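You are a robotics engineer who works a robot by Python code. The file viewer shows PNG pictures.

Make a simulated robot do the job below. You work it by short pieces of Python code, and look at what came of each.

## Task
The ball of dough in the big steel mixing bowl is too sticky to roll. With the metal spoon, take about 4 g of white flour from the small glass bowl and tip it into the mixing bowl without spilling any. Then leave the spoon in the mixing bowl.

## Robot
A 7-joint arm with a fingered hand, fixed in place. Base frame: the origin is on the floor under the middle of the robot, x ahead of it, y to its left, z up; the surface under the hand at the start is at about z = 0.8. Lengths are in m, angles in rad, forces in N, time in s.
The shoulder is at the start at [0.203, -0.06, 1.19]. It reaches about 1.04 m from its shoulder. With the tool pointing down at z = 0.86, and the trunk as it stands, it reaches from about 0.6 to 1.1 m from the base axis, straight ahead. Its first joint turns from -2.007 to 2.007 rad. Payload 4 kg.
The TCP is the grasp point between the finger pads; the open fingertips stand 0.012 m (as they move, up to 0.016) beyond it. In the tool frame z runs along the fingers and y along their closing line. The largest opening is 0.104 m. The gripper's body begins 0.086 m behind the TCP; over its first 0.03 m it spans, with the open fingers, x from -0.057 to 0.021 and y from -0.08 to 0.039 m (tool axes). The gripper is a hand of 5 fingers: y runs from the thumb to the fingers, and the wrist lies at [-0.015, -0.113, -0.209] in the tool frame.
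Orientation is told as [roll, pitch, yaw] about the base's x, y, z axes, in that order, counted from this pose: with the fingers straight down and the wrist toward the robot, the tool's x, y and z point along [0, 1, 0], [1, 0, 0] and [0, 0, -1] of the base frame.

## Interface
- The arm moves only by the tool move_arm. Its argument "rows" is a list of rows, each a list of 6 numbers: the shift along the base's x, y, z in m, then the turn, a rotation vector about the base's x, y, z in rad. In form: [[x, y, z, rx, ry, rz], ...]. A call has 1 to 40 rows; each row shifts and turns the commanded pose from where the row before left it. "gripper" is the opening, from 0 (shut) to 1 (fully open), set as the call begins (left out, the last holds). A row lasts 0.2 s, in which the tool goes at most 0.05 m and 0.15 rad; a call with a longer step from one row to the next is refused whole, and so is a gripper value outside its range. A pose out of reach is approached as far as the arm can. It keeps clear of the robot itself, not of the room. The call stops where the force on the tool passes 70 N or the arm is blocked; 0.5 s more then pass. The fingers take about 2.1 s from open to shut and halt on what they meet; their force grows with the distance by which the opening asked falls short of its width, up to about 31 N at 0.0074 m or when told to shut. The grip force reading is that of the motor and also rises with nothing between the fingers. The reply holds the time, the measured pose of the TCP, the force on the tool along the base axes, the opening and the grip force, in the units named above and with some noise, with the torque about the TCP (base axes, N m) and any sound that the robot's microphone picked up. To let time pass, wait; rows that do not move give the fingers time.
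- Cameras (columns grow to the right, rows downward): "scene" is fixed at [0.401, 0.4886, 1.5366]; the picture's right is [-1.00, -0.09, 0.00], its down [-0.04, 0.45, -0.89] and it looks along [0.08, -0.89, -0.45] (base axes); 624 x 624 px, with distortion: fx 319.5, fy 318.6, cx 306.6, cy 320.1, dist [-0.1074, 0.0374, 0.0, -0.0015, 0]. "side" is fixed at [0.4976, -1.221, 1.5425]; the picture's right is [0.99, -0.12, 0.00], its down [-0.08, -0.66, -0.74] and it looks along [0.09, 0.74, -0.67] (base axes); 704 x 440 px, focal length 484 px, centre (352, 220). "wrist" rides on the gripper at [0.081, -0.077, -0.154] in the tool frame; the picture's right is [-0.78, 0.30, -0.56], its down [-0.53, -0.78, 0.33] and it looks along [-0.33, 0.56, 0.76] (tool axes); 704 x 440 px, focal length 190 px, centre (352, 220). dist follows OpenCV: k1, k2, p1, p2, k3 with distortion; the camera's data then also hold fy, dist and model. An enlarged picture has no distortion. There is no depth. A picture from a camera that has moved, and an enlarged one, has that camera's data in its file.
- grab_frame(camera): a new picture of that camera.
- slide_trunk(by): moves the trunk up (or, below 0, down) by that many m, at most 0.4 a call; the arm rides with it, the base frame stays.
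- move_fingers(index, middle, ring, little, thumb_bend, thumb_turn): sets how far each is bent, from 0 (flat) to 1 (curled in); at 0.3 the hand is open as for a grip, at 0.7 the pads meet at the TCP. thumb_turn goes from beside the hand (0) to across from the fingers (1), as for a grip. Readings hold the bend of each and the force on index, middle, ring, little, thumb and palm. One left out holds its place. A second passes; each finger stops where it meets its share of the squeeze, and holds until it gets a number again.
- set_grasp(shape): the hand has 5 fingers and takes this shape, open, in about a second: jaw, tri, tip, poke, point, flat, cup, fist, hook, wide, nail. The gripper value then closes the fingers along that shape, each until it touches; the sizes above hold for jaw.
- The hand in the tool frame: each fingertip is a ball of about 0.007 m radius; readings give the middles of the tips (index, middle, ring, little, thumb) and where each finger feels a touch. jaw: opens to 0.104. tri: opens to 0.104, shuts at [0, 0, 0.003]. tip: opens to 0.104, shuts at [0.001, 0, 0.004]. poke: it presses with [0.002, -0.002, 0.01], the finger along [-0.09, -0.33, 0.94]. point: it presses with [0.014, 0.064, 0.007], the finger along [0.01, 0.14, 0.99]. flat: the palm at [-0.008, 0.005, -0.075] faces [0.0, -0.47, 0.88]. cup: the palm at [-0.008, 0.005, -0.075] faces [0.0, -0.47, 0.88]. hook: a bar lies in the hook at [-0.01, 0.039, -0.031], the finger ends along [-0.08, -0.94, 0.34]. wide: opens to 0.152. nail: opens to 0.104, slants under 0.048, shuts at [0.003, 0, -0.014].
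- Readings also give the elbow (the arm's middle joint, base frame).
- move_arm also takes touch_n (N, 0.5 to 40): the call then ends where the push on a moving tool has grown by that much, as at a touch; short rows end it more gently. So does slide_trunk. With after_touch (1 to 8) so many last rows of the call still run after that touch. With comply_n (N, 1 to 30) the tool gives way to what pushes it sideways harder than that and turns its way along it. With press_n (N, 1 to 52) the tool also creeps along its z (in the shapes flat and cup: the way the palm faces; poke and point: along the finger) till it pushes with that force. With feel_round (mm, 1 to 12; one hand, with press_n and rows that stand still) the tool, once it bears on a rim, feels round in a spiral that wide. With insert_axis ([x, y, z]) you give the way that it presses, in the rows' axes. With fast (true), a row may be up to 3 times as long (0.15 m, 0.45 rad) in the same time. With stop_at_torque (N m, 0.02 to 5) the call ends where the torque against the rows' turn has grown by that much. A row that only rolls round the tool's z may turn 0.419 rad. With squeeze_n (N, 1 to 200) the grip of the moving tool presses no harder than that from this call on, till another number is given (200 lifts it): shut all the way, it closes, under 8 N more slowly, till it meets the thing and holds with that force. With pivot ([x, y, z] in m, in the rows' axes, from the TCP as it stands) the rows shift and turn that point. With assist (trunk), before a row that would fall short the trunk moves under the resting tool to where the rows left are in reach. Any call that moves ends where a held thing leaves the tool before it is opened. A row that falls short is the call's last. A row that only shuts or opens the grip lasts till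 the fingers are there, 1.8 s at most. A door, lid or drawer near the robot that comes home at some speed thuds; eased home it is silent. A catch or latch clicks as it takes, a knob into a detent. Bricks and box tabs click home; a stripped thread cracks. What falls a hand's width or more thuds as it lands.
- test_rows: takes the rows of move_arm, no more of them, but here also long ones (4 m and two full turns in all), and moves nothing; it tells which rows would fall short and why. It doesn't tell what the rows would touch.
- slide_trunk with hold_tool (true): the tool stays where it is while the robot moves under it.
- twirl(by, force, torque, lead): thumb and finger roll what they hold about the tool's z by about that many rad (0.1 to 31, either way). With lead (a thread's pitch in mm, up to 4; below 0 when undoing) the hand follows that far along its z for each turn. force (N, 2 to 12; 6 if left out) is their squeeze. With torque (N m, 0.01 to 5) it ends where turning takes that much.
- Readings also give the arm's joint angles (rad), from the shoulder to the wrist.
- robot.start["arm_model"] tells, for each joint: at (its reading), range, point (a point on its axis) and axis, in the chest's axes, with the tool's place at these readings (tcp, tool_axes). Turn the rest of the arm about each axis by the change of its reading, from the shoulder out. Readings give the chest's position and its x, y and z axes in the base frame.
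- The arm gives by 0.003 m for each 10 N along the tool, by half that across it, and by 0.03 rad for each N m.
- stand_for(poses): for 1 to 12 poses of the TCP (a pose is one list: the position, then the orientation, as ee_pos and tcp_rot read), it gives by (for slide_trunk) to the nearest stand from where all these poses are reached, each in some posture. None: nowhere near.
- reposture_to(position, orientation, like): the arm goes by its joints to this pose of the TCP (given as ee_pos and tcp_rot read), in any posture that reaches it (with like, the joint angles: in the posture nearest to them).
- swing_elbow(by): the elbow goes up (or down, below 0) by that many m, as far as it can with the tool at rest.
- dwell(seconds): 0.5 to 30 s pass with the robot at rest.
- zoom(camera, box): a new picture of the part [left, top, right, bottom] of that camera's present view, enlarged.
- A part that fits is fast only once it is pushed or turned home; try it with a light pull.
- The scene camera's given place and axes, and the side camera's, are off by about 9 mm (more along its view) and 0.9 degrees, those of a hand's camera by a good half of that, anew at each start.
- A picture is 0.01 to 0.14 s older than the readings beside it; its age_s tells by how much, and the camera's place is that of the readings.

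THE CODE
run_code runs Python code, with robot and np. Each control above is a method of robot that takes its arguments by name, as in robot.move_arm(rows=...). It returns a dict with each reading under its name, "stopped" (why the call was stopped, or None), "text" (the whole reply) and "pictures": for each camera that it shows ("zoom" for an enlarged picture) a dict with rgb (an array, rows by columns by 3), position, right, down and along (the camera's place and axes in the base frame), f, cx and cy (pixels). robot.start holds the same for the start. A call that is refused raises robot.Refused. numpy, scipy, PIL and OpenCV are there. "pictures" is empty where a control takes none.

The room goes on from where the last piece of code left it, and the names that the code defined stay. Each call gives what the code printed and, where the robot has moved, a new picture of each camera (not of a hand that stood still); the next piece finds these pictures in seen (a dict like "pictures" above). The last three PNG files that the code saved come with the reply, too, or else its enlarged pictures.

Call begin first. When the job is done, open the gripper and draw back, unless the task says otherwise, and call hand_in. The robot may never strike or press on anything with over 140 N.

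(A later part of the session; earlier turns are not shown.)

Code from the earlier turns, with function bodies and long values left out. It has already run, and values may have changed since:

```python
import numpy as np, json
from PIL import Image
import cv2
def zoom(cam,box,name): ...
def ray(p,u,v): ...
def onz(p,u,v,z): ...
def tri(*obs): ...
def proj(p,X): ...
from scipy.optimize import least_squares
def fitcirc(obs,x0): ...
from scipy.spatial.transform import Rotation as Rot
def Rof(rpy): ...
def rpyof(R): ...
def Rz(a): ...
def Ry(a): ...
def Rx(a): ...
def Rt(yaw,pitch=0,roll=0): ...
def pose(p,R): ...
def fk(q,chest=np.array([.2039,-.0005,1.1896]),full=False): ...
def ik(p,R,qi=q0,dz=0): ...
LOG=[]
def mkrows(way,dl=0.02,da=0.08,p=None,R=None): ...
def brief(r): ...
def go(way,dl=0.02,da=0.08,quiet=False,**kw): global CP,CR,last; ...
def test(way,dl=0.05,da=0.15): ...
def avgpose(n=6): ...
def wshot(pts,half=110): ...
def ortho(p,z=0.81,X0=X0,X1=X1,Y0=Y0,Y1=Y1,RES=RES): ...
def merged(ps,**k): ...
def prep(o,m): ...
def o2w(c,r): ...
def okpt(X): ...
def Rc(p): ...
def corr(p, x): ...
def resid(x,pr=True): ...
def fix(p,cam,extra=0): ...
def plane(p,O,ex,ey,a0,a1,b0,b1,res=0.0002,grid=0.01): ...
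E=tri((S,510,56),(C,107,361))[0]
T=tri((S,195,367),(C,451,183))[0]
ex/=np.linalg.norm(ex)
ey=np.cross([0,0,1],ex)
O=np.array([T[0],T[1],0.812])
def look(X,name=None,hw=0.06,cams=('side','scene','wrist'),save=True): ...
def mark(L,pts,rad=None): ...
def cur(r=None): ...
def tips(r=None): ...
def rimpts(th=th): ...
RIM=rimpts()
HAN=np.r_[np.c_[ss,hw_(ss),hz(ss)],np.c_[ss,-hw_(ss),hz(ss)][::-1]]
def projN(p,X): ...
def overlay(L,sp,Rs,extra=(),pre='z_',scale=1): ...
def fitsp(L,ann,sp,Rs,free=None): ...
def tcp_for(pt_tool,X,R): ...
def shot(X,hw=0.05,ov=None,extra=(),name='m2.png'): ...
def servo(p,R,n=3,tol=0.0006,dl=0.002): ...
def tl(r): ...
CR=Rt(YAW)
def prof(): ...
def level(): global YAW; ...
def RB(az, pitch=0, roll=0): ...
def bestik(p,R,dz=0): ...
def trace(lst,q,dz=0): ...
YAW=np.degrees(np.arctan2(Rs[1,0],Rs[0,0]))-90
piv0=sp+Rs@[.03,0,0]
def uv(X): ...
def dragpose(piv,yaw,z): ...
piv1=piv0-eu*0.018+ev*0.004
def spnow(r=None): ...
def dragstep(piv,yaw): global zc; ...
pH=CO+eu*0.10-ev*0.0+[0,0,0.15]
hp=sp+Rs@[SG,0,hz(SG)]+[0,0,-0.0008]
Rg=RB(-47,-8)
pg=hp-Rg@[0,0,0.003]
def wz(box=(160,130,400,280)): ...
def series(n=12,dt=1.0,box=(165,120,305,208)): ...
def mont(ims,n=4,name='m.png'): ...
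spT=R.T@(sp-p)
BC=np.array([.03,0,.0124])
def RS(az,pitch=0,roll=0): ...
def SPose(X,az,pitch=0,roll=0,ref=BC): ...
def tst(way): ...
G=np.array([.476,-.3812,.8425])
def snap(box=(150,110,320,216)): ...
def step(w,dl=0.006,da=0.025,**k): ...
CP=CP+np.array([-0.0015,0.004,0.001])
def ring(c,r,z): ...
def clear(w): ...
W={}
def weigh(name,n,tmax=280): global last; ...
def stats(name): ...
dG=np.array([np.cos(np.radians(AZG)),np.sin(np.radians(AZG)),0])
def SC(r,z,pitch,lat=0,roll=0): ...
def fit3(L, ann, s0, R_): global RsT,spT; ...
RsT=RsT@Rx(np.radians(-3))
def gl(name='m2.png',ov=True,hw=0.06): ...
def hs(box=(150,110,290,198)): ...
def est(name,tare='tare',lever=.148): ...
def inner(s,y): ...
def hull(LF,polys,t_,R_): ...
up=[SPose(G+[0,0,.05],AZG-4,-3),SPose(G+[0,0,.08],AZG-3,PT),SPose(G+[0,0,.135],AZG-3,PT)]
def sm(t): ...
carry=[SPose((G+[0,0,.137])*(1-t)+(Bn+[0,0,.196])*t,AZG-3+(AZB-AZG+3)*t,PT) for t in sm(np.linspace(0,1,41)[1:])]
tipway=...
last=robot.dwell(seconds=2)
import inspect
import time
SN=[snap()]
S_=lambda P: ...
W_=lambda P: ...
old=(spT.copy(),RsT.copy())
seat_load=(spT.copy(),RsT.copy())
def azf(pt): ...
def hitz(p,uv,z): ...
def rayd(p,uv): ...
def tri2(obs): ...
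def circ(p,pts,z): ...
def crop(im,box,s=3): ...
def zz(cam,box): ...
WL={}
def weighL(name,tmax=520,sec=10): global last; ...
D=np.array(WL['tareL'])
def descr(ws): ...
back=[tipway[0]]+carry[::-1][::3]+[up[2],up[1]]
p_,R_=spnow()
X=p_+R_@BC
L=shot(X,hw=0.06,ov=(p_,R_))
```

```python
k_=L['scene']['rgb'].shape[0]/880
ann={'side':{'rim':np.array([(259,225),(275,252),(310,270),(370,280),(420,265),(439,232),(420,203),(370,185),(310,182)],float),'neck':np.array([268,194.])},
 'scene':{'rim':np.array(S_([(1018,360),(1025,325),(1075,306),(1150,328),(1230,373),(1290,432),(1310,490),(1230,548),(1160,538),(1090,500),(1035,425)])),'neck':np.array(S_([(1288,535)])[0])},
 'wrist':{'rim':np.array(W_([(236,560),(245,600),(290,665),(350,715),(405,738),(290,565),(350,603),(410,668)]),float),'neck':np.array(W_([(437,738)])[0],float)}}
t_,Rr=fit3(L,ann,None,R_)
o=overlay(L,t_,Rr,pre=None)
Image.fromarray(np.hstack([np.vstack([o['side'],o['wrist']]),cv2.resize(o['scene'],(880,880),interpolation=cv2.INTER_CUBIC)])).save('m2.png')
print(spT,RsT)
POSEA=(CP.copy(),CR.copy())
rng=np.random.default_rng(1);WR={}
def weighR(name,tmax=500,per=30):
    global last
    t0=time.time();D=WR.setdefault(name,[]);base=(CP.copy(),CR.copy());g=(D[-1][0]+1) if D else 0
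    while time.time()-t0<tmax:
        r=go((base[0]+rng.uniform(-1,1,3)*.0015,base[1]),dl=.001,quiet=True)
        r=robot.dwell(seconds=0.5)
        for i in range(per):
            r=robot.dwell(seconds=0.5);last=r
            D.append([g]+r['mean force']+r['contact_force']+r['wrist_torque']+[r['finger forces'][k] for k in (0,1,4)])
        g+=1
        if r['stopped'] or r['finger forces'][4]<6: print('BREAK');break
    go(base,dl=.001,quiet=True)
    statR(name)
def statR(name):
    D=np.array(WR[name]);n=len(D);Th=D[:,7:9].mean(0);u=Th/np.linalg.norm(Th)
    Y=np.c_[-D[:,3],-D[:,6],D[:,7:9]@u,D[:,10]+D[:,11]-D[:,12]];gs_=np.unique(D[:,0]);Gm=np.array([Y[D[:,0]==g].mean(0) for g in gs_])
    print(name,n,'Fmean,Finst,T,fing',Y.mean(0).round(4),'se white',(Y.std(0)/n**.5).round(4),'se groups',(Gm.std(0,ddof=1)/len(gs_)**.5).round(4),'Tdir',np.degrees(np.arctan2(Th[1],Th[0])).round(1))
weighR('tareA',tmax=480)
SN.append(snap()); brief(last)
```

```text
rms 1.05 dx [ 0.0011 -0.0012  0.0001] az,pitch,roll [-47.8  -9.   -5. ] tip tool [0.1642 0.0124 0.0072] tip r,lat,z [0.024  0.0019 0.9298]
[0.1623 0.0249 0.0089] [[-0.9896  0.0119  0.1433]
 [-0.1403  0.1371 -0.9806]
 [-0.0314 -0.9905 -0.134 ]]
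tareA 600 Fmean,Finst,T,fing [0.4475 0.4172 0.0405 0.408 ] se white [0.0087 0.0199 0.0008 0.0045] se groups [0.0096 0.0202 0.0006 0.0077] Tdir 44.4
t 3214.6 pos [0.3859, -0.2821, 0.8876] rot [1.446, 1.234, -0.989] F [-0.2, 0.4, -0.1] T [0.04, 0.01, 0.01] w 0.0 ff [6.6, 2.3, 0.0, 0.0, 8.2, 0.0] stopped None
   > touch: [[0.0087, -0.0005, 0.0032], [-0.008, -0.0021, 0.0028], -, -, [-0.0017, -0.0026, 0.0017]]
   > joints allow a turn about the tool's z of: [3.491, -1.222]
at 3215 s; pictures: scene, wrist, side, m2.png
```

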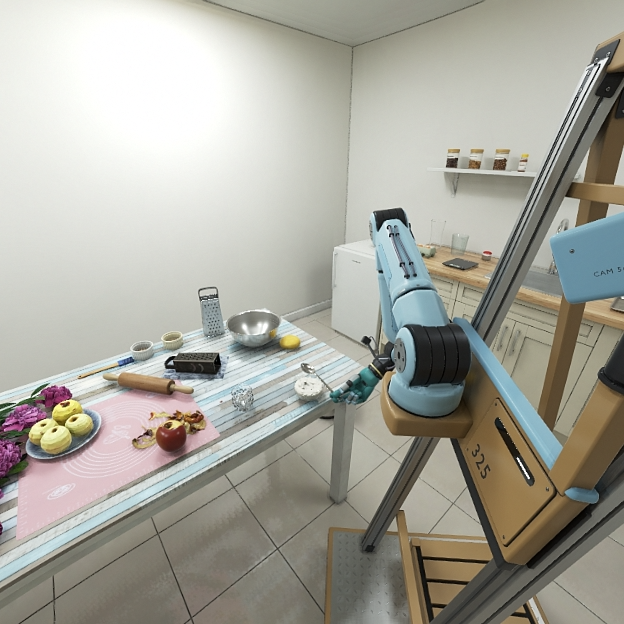

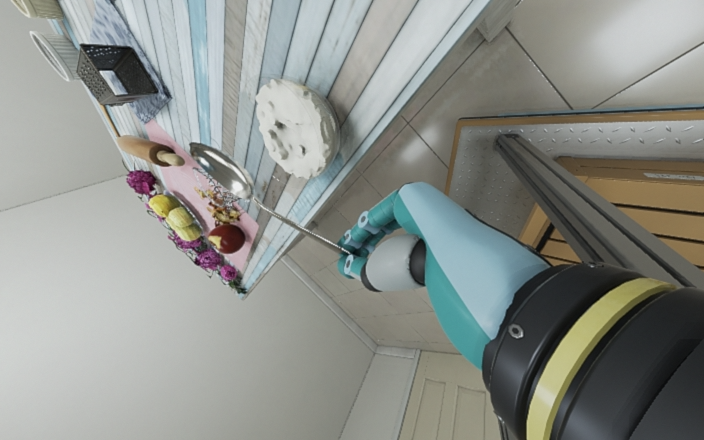

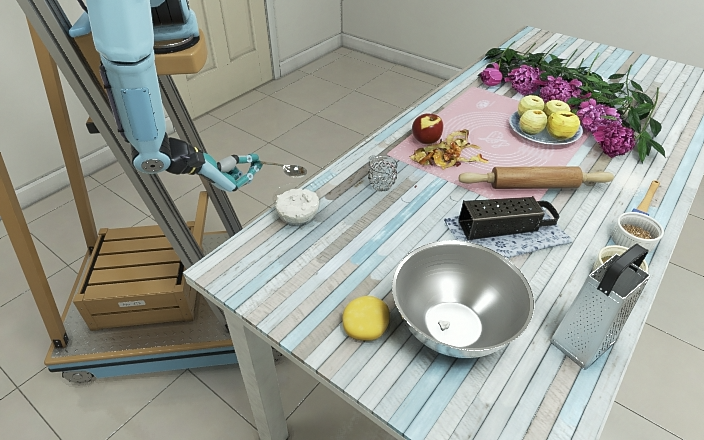

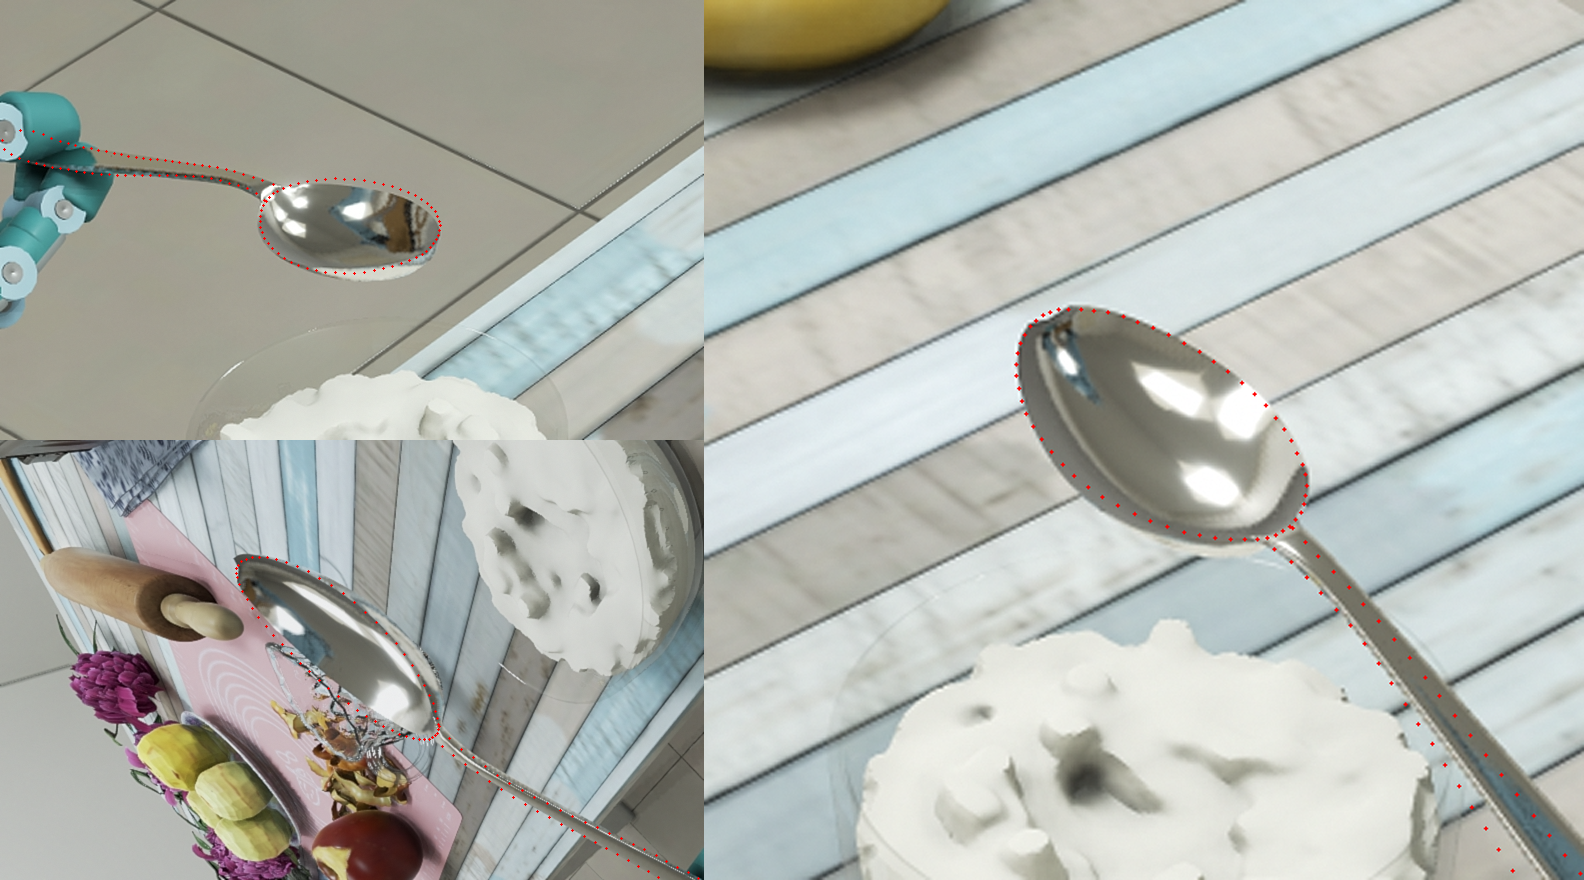

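```python
p_,R_=spnow(); X=p_+R_@BC
L=shot(X,hw=0.06,ov=(p_,R_))
Lp=look(cur()[0],hw=0.03,save=False)
o=overlay(Lp,p_,R_,pre=None)
Image.fromarray(np.hstack([np.vstack([o['side'],o['wrist']]),cv2.resize(o['scene'],(880,880),interpolation=cv2.INTER_CUBIC)])).save('m1.png')
print(last['text'])
```

```text
time: 3214.6
ee_pos: [0.3859, -0.2821, 0.8876]
tcp_rot: [1.446, 1.234, -0.989]
contact_force: [-0.2, 0.4, -0.1]
wrist_torque: [0.04, 0.01, 0.01]
grip_width: 0.0
grasp_force: 12.5
shape: tri
bend: [0.71, 0.71, 1.0, 1.0, 0.7, 1.0]
finger forces: [6.6, 2.3, 0.0, 0.0, 8.2, 0.0]
fingertips: [[0.009, 0.0044, 0.0025], [-0.0087, 0.0035, 0.0025], [-0.0246, -0.004, -0.0651], [-0.0371, -0.0057, -0.0704], [-0.0007, -0.0064, 0.0029]]
touch: [[0.0087, -0.0005, 0.0032], [-0.008, -0.0021, 0.0028], -, -, [-0.0017, -0.0026, 0.0017]]
joint angles: [1.424, 1.063, -0.168, 2.398, 1.412, 0.984, -0.845]
elbow: [0.2532, -0.4471, 1.3642]
joints allow a turn about the tool's z of: [3.491, -1.222]
trunk travel left (down, up): [-0.728, 0.182]
chest position: [0.2035, -0.0014, 1.1931]
chest axes: [[1.0, 0.0, -0.0005], [0.0, 1.0, 0.0011], [0.0005, -0.0011, 1.0]]
at 3215 s; pictures: m2.png, m1.png
```

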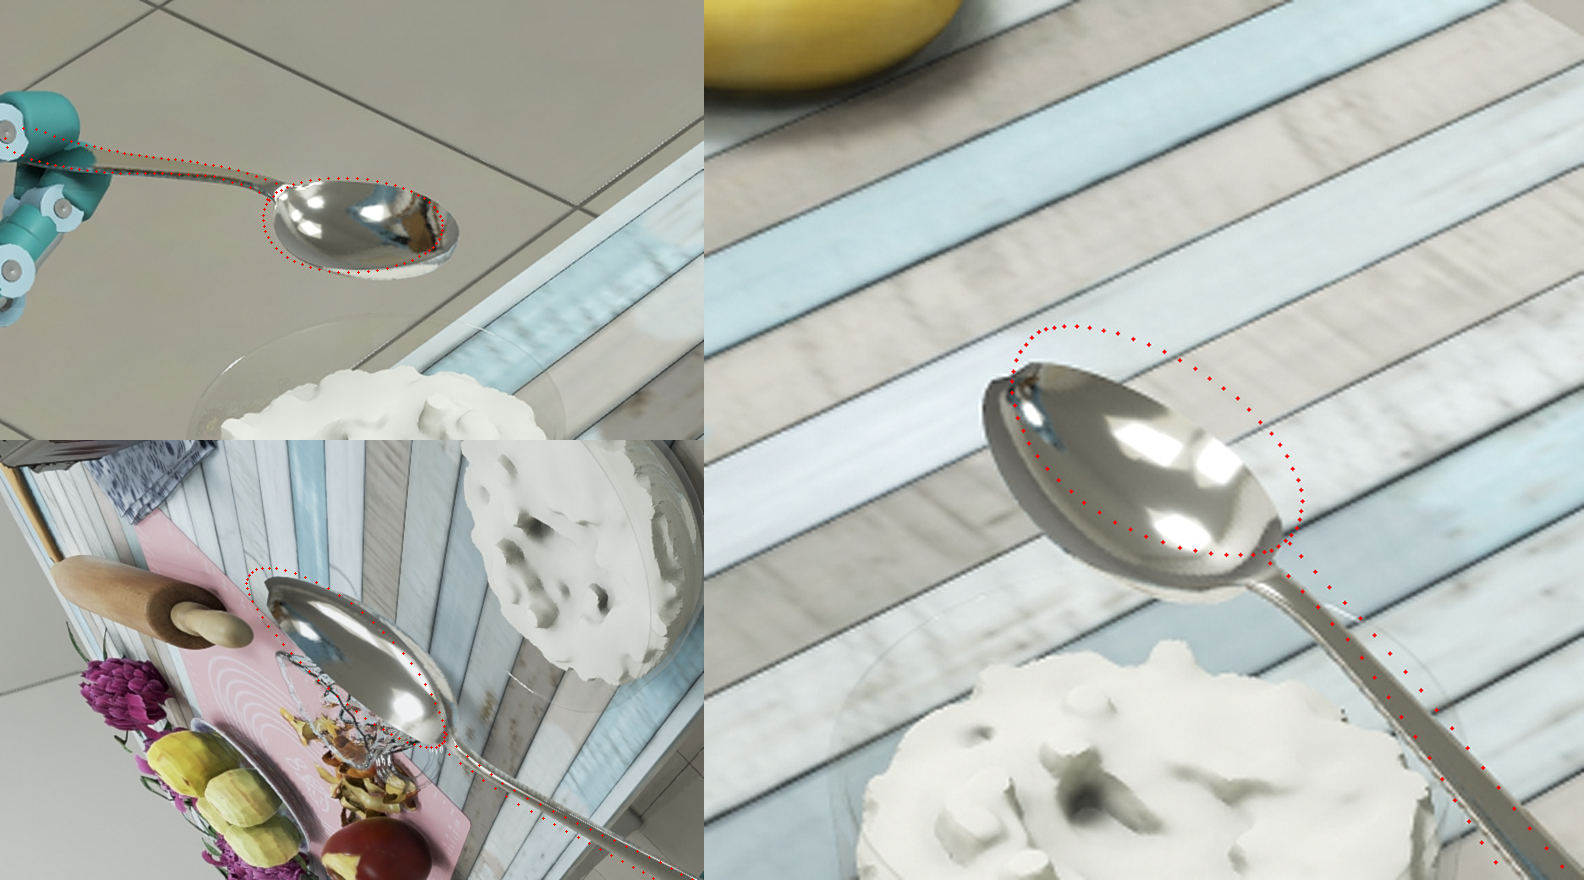

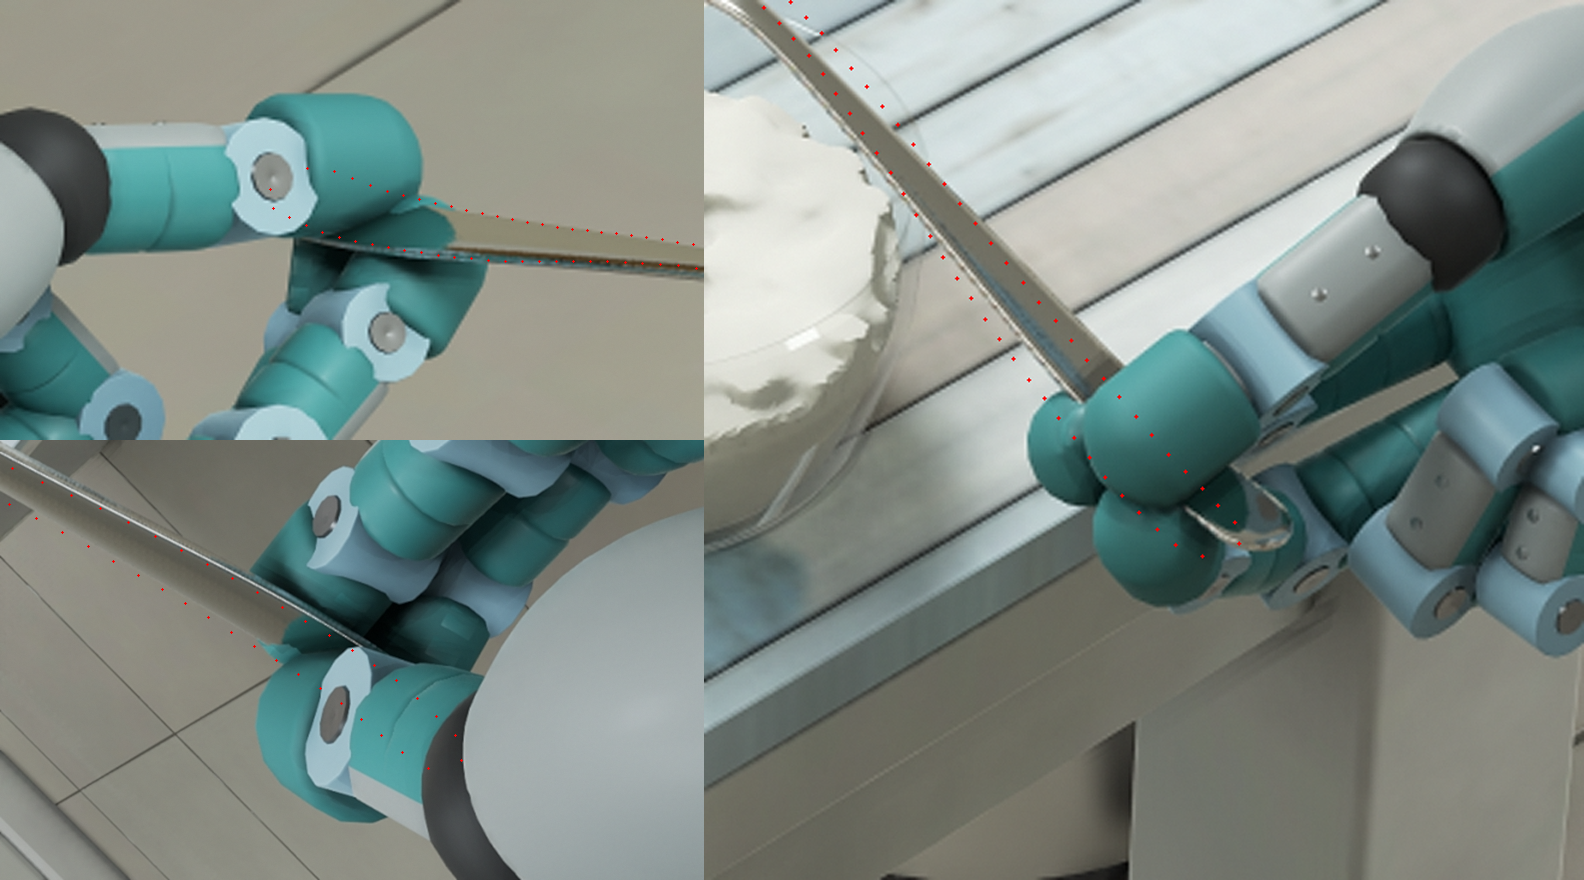

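```python
def fit4(obs,R_,t0):
    p,R=cur()
    def f(x):
        Rr=R_@Rot.from_rotvec(x[3:]).as_matrix();t=t0+x[:3];r=[]
        for q_,a in obs:
            sc_=((t-q_['position'])@q_['along'])/q_['f']*1e3
            for key,PP in (('rim',RIM),('han',HAN)):
                if key not in a: continue
                U=projN(q_,t+PP@Rr.T)
                for q in np.array(a[key],float):
                    A_=U[:-1];Bv=U[1:]-A_;tt=np.clip(((q-A_)*Bv).sum(1)/np.maximum((Bv*Bv).sum(1),1e-9),0,1);D=q-A_-tt[:,None]*Bv;k=np.argmin((D*D).sum(1))
                    r.append(np.linalg.norm(D[k])*sc_)
            for key,PP in (('tip',RIM[0]),('neck',[.061,0,.0153]),('end',[.1865,0,.0036])):
                if key in a: r+=list((projN(q_,t+Rr@np.array(PP))[0]-np.array(a[key],float))*sc_*0.8)
        return np.r_[r,x[3:]/.3],t,Rr
    s=least_squares(lambda x:f(x)[0],np.zeros(6),x_scale=[1e-3]*3+[1e-2]*3);r,t,Rr=f(s.x)
    print('rms',np.sqrt(np.mean(r**2)).round(2));return t,Rr
k_=624/880
obs=[(L['side'],{'rim':[(273,225),(290,250),(325,267),(445,258),(459,232),(440,200),(390,183),(330,181)],'neck':(281,192)}),
 (L['scene'],{'rim':S_([(982,415),(990,382),(1040,362),(1120,385),(1200,428),(1260,485),(1283,535),(1060,550),(1000,475)]),'neck':S_([(1262,583)])[0]}),
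 (L['wrist'],{'rim':W_([(267,580),(275,615),(320,675),(375,720),(425,745),(320,587),(375,622),(425,680)]),'neck':W_([(452,745)])[0]}),
 (Lp['scene'],{'han':S_([(962,268),(1022,333),(1082,398),(1192,510),(920,160),(1000,248),(1115,362),(1240,470),(1283,512)]),'end':S_([(1275,540)])[0]}),
 (Lp['side'],{'han':[(460,210),(560,230),(690,250),(330,241),(420,253),(560,262),(690,268)]}),
 (Lp['wrist'],{'han':W_([(30,465),(150,530),(300,610),(30,508),(150,578),(260,643)])})]
t_,Rr=fit4(obs,R_,p_)
p,R=cur();spT=R.T@(t_-p);RsT=R.T@Rr;print(spT,RsT)
for nm,tc in (('index',[0.0088,-0.0007,0.0033]),('middle',[-0.008,-0.002,0.0025]),('thumb',[-0.0005,-0.003,0.002])):
    q=RsT.T@(np.array(tc)-spT);hwid=np.abs(HAN[np.abs(HAN[:,0]-q[0])<.002,1]).max();print(nm,(q*1e3).round(1),'half width',round(hwid*1e3,1))
for seat in (old,seat_load): print((seat[1].T@(np.array([-0.0005,-0.003,0.002])-seat[0])*1e3).round(1))
o=overlay(Lp,t_,Rr,pre=None)
Image.fromarray(np.hstack([np.vstack([o['side'],o['wrist']]),cv2.resize(o['scene'],(880,880),interpolation=cv2.INTER_CUBIC)])).save('m1.png')
print('T',T,'E',E,'ex',ex,'ey',ey,'O',O,'YAW',YAW)
print('piv',piv0,piv1,'pg',pg,'Rg',Rg,'pH',pH,'hp',hp)
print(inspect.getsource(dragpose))
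for i,l in enumerate(LOG):
    if 'shape: tri' in l and i<400:
        ls=l.split('\n');d={x.split(':')[0]:x.split(':',1)[1] for x in ls if ':' in x}
        if float(d['time'])<445: print(i,d['time'],d['ee_pos'],d['tcp_rot'],d['grip_width'],d['finger forces'])
```

```text
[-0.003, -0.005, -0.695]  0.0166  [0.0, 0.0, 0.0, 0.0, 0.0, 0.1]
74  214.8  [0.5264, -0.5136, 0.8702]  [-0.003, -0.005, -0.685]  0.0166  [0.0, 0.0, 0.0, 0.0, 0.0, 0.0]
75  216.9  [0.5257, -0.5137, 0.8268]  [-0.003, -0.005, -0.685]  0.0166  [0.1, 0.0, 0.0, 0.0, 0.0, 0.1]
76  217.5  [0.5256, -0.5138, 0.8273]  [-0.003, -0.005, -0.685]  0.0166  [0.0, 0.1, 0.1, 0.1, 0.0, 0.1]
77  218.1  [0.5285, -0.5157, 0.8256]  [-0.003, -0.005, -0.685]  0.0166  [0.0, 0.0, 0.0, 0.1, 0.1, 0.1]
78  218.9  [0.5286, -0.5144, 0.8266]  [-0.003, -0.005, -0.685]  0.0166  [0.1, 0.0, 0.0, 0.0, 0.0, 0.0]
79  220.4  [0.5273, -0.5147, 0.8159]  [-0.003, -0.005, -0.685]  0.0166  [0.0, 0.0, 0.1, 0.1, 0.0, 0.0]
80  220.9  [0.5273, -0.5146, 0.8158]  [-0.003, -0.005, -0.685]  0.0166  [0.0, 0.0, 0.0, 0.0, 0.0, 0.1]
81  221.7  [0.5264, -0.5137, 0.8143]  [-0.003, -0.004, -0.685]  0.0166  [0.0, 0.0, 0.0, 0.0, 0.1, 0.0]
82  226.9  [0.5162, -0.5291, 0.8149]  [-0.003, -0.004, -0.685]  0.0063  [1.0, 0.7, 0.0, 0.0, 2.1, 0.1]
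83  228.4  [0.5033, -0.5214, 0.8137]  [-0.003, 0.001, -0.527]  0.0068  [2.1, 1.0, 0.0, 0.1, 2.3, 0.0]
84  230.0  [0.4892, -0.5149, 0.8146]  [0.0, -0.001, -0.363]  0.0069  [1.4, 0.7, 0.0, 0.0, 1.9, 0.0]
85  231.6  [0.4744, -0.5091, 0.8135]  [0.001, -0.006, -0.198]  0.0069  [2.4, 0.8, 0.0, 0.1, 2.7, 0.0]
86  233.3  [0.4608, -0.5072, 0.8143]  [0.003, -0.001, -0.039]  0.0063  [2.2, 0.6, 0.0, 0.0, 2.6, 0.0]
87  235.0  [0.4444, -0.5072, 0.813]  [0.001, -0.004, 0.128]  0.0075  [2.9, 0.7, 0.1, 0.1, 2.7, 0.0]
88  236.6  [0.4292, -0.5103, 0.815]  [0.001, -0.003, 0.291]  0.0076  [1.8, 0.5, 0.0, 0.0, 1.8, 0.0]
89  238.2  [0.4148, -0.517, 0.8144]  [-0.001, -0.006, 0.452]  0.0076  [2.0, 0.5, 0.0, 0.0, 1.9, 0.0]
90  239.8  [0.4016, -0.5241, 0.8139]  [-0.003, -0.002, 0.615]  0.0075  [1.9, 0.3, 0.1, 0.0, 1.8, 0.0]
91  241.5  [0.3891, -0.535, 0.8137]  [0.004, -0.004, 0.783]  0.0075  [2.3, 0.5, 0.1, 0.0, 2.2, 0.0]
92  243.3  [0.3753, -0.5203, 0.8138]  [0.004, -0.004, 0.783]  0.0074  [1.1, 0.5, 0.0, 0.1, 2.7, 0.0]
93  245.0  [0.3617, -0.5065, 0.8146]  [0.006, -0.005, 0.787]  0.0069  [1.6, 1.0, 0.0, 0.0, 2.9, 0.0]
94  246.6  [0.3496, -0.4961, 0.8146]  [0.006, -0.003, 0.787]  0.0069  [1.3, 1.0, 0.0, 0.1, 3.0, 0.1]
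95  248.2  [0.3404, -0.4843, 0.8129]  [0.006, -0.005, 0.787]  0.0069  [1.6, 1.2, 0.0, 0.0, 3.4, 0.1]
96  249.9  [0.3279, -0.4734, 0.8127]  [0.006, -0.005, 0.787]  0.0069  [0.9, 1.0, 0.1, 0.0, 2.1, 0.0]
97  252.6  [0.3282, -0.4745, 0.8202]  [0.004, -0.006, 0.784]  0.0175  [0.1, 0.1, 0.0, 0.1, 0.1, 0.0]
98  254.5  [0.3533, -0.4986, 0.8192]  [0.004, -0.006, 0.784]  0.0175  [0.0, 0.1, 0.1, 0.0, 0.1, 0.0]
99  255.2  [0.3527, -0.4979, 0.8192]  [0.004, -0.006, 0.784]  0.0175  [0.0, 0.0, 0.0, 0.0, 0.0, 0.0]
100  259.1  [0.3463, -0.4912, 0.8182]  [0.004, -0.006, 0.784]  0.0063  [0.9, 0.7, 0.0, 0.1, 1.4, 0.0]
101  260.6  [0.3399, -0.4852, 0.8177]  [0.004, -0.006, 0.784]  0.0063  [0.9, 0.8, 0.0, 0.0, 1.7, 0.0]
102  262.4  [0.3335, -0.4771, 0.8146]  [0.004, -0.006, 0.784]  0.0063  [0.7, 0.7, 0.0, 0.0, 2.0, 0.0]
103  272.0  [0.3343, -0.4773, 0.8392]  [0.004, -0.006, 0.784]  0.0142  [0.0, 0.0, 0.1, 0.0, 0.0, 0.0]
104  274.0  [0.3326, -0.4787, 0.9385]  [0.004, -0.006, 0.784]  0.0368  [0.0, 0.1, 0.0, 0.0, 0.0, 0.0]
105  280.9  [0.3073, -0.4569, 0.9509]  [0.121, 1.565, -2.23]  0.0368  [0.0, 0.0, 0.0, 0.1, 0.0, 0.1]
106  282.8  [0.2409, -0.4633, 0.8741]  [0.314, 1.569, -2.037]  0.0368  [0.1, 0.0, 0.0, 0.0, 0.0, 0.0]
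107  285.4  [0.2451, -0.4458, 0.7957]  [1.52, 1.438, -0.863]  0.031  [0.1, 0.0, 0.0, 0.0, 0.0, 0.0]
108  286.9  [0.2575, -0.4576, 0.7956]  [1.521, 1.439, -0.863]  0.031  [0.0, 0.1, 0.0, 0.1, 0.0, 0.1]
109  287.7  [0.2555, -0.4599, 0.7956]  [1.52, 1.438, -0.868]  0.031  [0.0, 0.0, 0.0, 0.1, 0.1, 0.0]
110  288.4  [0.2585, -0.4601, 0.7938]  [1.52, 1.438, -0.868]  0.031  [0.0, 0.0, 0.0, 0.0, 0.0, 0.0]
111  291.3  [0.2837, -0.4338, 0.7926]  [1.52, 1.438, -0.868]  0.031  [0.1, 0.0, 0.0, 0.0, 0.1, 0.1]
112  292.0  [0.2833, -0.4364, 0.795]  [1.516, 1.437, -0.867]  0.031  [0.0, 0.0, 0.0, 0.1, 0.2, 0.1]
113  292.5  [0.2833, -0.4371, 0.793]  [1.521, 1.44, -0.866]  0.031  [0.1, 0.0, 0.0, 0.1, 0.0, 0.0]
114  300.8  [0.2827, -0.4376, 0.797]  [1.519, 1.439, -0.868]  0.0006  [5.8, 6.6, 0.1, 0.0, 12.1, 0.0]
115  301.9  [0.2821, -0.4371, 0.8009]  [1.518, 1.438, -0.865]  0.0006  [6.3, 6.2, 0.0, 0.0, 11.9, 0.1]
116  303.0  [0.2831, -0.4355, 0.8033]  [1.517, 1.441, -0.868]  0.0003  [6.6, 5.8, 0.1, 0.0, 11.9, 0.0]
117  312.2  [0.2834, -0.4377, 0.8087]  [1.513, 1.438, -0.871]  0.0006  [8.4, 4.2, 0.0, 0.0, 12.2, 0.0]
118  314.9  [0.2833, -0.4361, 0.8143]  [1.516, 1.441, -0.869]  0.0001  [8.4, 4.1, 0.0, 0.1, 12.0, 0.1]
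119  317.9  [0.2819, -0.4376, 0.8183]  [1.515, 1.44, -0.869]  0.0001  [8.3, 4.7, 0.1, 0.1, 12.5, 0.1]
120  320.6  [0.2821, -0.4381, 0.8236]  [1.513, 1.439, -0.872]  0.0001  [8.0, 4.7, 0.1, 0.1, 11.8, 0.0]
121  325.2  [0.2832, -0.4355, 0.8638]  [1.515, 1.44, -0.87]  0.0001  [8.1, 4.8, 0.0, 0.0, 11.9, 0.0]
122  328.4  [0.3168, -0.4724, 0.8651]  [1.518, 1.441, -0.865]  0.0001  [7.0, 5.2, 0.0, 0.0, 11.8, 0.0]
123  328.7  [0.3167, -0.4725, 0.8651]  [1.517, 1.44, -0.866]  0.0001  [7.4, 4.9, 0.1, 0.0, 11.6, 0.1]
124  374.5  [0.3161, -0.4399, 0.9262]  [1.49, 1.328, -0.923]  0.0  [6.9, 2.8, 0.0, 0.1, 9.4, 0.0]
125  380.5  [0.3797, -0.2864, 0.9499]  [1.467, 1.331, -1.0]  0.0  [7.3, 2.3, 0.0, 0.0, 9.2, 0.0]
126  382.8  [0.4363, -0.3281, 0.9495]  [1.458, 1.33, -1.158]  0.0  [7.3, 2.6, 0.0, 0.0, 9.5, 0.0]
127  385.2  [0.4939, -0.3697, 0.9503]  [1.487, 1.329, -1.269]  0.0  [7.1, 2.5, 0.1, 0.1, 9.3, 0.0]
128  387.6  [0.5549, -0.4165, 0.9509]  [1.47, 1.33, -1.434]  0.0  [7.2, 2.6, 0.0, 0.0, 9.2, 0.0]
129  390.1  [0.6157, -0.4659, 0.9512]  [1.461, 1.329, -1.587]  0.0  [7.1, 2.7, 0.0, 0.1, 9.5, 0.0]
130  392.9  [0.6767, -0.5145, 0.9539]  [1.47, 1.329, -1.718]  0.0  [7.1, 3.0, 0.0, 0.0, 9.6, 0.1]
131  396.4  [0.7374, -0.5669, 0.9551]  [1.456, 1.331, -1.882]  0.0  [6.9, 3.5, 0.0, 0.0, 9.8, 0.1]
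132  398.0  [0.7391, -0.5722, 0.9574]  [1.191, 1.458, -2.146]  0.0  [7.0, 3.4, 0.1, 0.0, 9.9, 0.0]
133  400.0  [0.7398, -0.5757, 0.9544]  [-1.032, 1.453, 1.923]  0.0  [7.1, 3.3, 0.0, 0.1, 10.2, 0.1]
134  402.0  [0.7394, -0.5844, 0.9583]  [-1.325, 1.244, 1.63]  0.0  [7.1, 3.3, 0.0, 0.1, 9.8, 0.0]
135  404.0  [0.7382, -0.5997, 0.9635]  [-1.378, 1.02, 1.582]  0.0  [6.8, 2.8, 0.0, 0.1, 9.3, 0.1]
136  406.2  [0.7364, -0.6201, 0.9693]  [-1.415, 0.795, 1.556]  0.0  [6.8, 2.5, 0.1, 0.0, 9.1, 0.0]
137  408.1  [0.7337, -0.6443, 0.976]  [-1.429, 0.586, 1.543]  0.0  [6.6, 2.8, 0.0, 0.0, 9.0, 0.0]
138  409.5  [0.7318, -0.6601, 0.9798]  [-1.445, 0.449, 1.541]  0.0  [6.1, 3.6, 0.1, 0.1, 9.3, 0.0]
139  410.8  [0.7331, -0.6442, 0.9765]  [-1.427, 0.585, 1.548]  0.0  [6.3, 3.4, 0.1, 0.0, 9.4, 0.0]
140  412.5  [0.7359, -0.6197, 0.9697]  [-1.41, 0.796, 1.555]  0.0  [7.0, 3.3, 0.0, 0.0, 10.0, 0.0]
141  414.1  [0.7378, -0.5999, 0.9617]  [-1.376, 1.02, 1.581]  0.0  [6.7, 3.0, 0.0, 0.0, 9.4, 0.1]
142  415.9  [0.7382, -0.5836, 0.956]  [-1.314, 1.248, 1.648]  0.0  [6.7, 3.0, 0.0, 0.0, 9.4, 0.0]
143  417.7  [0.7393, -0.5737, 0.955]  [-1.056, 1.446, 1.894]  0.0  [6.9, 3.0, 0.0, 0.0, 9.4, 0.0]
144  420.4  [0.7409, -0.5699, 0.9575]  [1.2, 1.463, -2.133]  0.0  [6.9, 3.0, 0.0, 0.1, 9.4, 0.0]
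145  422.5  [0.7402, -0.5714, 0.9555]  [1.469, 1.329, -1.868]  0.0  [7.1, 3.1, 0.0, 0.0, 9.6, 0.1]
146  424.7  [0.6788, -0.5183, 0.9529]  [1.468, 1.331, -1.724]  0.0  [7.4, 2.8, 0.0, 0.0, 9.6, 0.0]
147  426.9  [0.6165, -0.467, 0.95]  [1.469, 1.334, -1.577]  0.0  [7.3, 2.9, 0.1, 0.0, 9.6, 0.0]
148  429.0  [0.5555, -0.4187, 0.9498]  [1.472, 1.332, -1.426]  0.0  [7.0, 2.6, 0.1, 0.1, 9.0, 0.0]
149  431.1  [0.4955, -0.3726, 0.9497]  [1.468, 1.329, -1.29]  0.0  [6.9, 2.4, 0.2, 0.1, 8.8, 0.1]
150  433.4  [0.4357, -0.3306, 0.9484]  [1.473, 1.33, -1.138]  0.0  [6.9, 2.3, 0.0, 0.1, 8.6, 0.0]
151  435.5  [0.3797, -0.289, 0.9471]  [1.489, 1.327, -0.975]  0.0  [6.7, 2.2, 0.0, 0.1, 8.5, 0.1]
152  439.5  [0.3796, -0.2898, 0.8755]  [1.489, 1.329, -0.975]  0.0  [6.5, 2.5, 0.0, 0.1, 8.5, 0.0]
at 3215 s; pictures: m1.png
```

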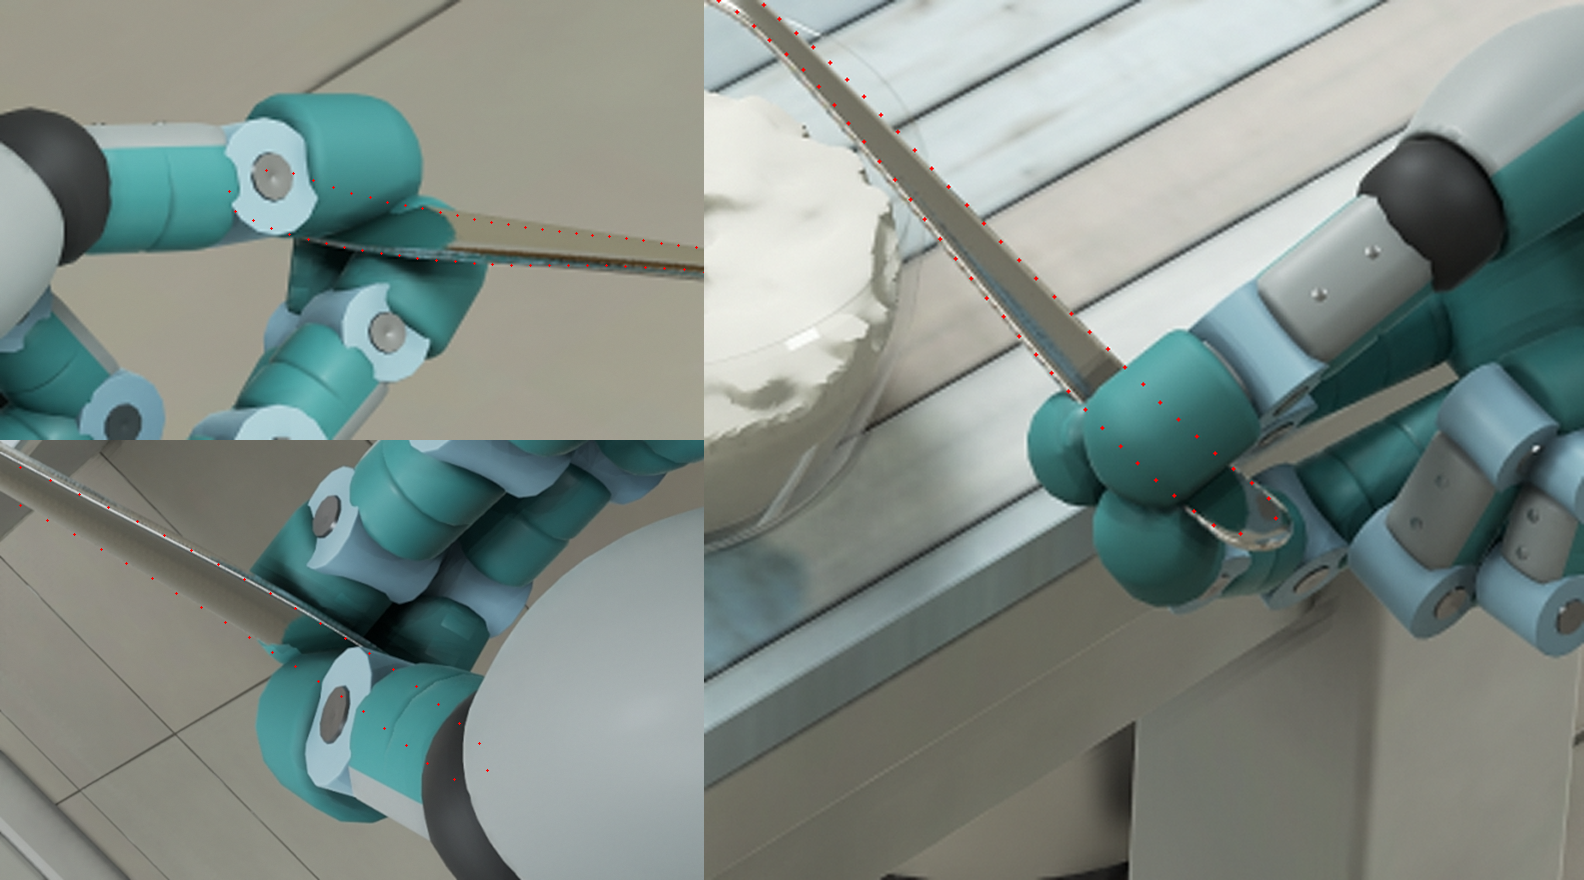

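```python
print(spT,RsT)
for nm,tc in (('index',[0.0088,-0.0007,0.0033]),('middle',[-0.008,-0.002,0.0025]),('thumb',[-0.0005,-0.003,0.002])):
    q=RsT.T@(np.array(tc)-spT);hwid=np.abs(HAN[np.abs(HAN[:,0]-q[0])<.002,1]).max();print(nm,(q*1e3).round(1),'half width',round(hwid*1e3,1))
for seat in (old,seat_load): print((seat[1].T@(np.array([-0.0005,-0.003,0.002])-seat[0])*1e3).round(1))
for nm in ('T','E','ex','ey','O','YAW','piv0','piv1','pg','Rg','pH','hp','pre'): print(nm,str(globals()[nm])[:200])
print(LOG[113]);print(LOG[114]);print(LOG[117])
print(Rot.from_matrix(Rr).as_euler('ZYX',degrees=True))
```

```text
[0.1597 0.0291 0.0167] [[-0.9786  0.0838  0.1881]
 [-0.1753  0.1396 -0.9746]
 [-0.1079 -0.9867 -0.1219]]
index [154.4  -3.6   2.3] half width 5.8
middle [171.1  -4.4   0.5] half width 6.0
thumb [164.   -3.4   3. ] half width 6.0
[163.    0.2   3.3]
[163.1  -0.3   4.9]
T [ 0.5315 -0.6313  0.8137]
E [ 0.6608 -0.4939  0.8047]
ex [0.6854 0.7282 0.    ]
ey [-0.7282  0.6854  0.    ]
O [ 0.5315 -0.6313  0.812 ]
YAW -39.470985064500645
piv0 [ 0.4671 -0.5872  0.8018]
piv1 [ 0.4572 -0.6028  0.8018]
pg [ 0.2833 -0.4363  0.7944]
Rg [[ 0.6754  0.0949  0.7314]
 [-0.7242 -0.1018  0.682 ]
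 [ 0.1392 -0.9903  0.    ]]
pH [ 0.306  -0.4589  0.9505]
hp [ 0.2855 -0.4343  0.7944]
pre [ 0.2577 -0.4602  0.7944]
time: 292.5
ee_pos: [0.2833, -0.4371, 0.793]
tcp_rot: [1.521, 1.44, -0.866]
contact_force: [-0.5, 0.6, -0.7]
wrist_torque: [-0.04, 0.0, 0.0]
grip_width: 0.031
grasp_force: 0.0
shape: tri
bend: [0.59, 0.59, 0.95, 0.96, 0.58, 1.0]
finger forces: [0.1, 0.0, 0.0, 0.1, 0.0, 0.0]
fingertips: [[0.009, 0.022, 0.0038], [-0.0082, 0.0206, 0.0035], [-0.0249, -0.0069, -0.0553], [-0.0362, -0.0082, -0.0615], [0.0004, -0.0231, 0.0031]]
joint angles: [1.428, 1.342, -0.4, 1.735, 1.047, 1.297, -0.321]
elbow: [0.2467, -0.4788, 1.2525]
joints allow a turn about the tool's z of: [1.745, -0.873]
trunk travel left (down, up): [-0.728, 0.182]
chest position: [0.204, -0.0014, 1.1895]
chest axes: [[1.0, 0.0, -0.0005], [0.0, 1.0, 0.0013], [0.0005, -0.0013, 1.0]]
time: 300.8
ee_pos: [0.2827, -0.4376, 0.797]
tcp_rot: [1.519, 1.439, -0.868]
contact_force: [-1.0, 0.2, 0.3]
wrist_torque: [0.0, 0.01, 0.02]
grip_width: 0.0006
grasp_force: 13.7
shape: tri
bend: [0.71, 0.71, 1.0, 1.0, 0.7, 1.0]
finger forces: [5.8, 6.6, 0.1, 0.0, 12.1, 0.0]
fingertips: [[0.0081, 0.0051, 0.0042], [-0.008, 0.005, 0.0026], [-0.0246, -0.004, -0.0651], [-0.0371, -0.0057, -0.0704], [0.0008, -0.0065, 0.0031]]
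touch: [[0.0077, 0.0012, 0.004], [-0.0079, 0.0014, 0.0031], -, -, [0.0012, 0.0, 0.0034]]
joint angles: [1.428, 1.333, -0.401, 1.74, 1.045, 1.299, -0.319]
elbow: [0.2461, -0.4784, 1.252]
joints allow a turn about the tool's z of: [1.745, -0.873]
trunk travel left (down, up): [-0.728, 0.182]
chest position: [0.204, -0.0014, 1.1895]
chest axes: [[1.0, 0.0, -0.0004], [0.0, 1.0, 0.0013], [0.0004, -0.0013, 1.0]]
time: 312.2
ee_pos: [0.2834, -0.4377, 0.8087]
tcp_rot: [1.513, 1.438, -0.871]
contact_force: [-0.2, -0.9, 1.0]
wrist_torque: [0.04, 0.06, 0.04]
grip_width: 0.0006
grasp_force: 14.3
shape: tri
bend: [0.7, 0.71, 1.0, 1.0, 0.71, 1.0]
finger forces: [8.4, 4.2, 0.0, 0.0, 12.2, 0.0]
fingertips: [[0.0085, 0.0061, 0.0038], [-0.0099, 0.0051, 0.0022], [-0.0246, -0.004, -0.0651], [-0.0371, -0.0057, -0.0704], [0.0013, -0.0069, 0.0032]]
touch: [[0.0098, 0.0026, 0.0033], [-0.0091, 0.0002, 0.0024], -, -, [0.001, -0.0014, 0.003]]
joint angles: [1.424, 1.306, -0.407, 1.763, 1.037, 1.304, -0.318]
elbow: [0.2454, -0.4782, 1.2677]
joints allow a turn about the tool's z of: [1.745, -1.047]
trunk travel left (down, up): [-0.728, 0.182]
chest position: [0.204, -0.0014, 1.1895]
chest axes: [[1.0, 0.0, -0.0004], [0.0, 1.0, 0.0013], [0.0004, -0.0013, 1.0]]
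[136.7227   8.6809  -3.6933]
at 3215 s; pictures: none, as the robot has not moved
```

```python
Xrest=np.array([0.2855,-0.4355,0])+0.133*dG; Xrest[2]=0.8005+0.0134
print(dG,Xrest)
OFF=np.array([-0.002,0.004,-0.002])
wA=SPose(np.array([G[0],G[1],.93]),-45,-4)
wB=SPose(np.r_[Xrest[:2],.93]-OFF,-45,-2)
wC=SPose(Xrest+[0,0,.03]-OFF,-45,0)
for w in (wA,((wA[0]+wB[0])/2,wB[1]),wB,wC): print(w[0].round(4),clear(w))
print(rpyof(wC[1]))
test([wA,wB,wC])
r=go([wA,wB,wC],dl=0.006,da=0.02)
p_,R_=spnow(); X=p_+R_@[.1,0,.005]
L=shot(X,hw=0.11,ov=(p_,R_))
```

```text
[ 0.7071 -0.7071  0.    ] [ 0.3795 -0.5295  0.8139]
[ 0.384  -0.2878  0.9034] {'hs': 404, 'hg': 54, 'ho': 234, 'hz': np.float64(0.848), 'han_s': 346, 'bowl_s': 287, 'han_g': 68, 'bowl_g': 73}
[ 0.3365 -0.3637  0.9067] {'hs': 396, 'hg': 66, 'ho': 293, 'hz': np.float64(0.853), 'han_s': 325, 'bowl_s': 265, 'han_g': 79, 'bowl_g': 67}
[ 0.289  -0.4395  0.91  ] {'hs': 389, 'hg': 128, 'ho': 333, 'hz': np.float64(0.856), 'han_s': 321, 'bowl_s': 264, 'han_g': 140, 'bowl_g': 130}
[ 0.2885 -0.439   0.8285] {'hs': 401, 'hg': 123, 'ho': 335, 'hz': np.float64(0.776), 'han_s': 324, 'bowl_s': 267, 'han_g': 118, 'bowl_g': 106}
[ 1.0936  1.3122 -1.3627]
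every row is in reach
fingertips at the last pose, as now bent (base frame): [[0.293, -0.438, 0.823], [0.282, -0.425, 0.82], [0.219, -0.454, 0.832], [0.208, -0.447, 0.832], [0.287, -0.429, 0.831]]
t 3225.8 pos [0.2848, -0.4351, 0.8256] rot [1.06, 1.32, -1.392] F [-0.1, -0.4, -1.1] T [0.04, 0.04, 0.01] w 0.0 ff [7.1, 2.5, 0.1, 0.0, 8.8, 0.0] stopped None
   > touch: [[0.0072, -0.0003, 0.0022], [-0.0083, -0.0021, 0.0007], -, -, [0.0001, -0.003, 0.0018]]
   > joints allow a turn about the tool's z of: [1.92, -0.873]
  err [-0.0037  0.0039 -0.0029] [0.006 0.01  0.003] q [1.491, 1.19, -0.328, 1.911, 1.105, 1.119, -0.415]
at 3226 s; pictures: scene, wrist, side, m2.png
```

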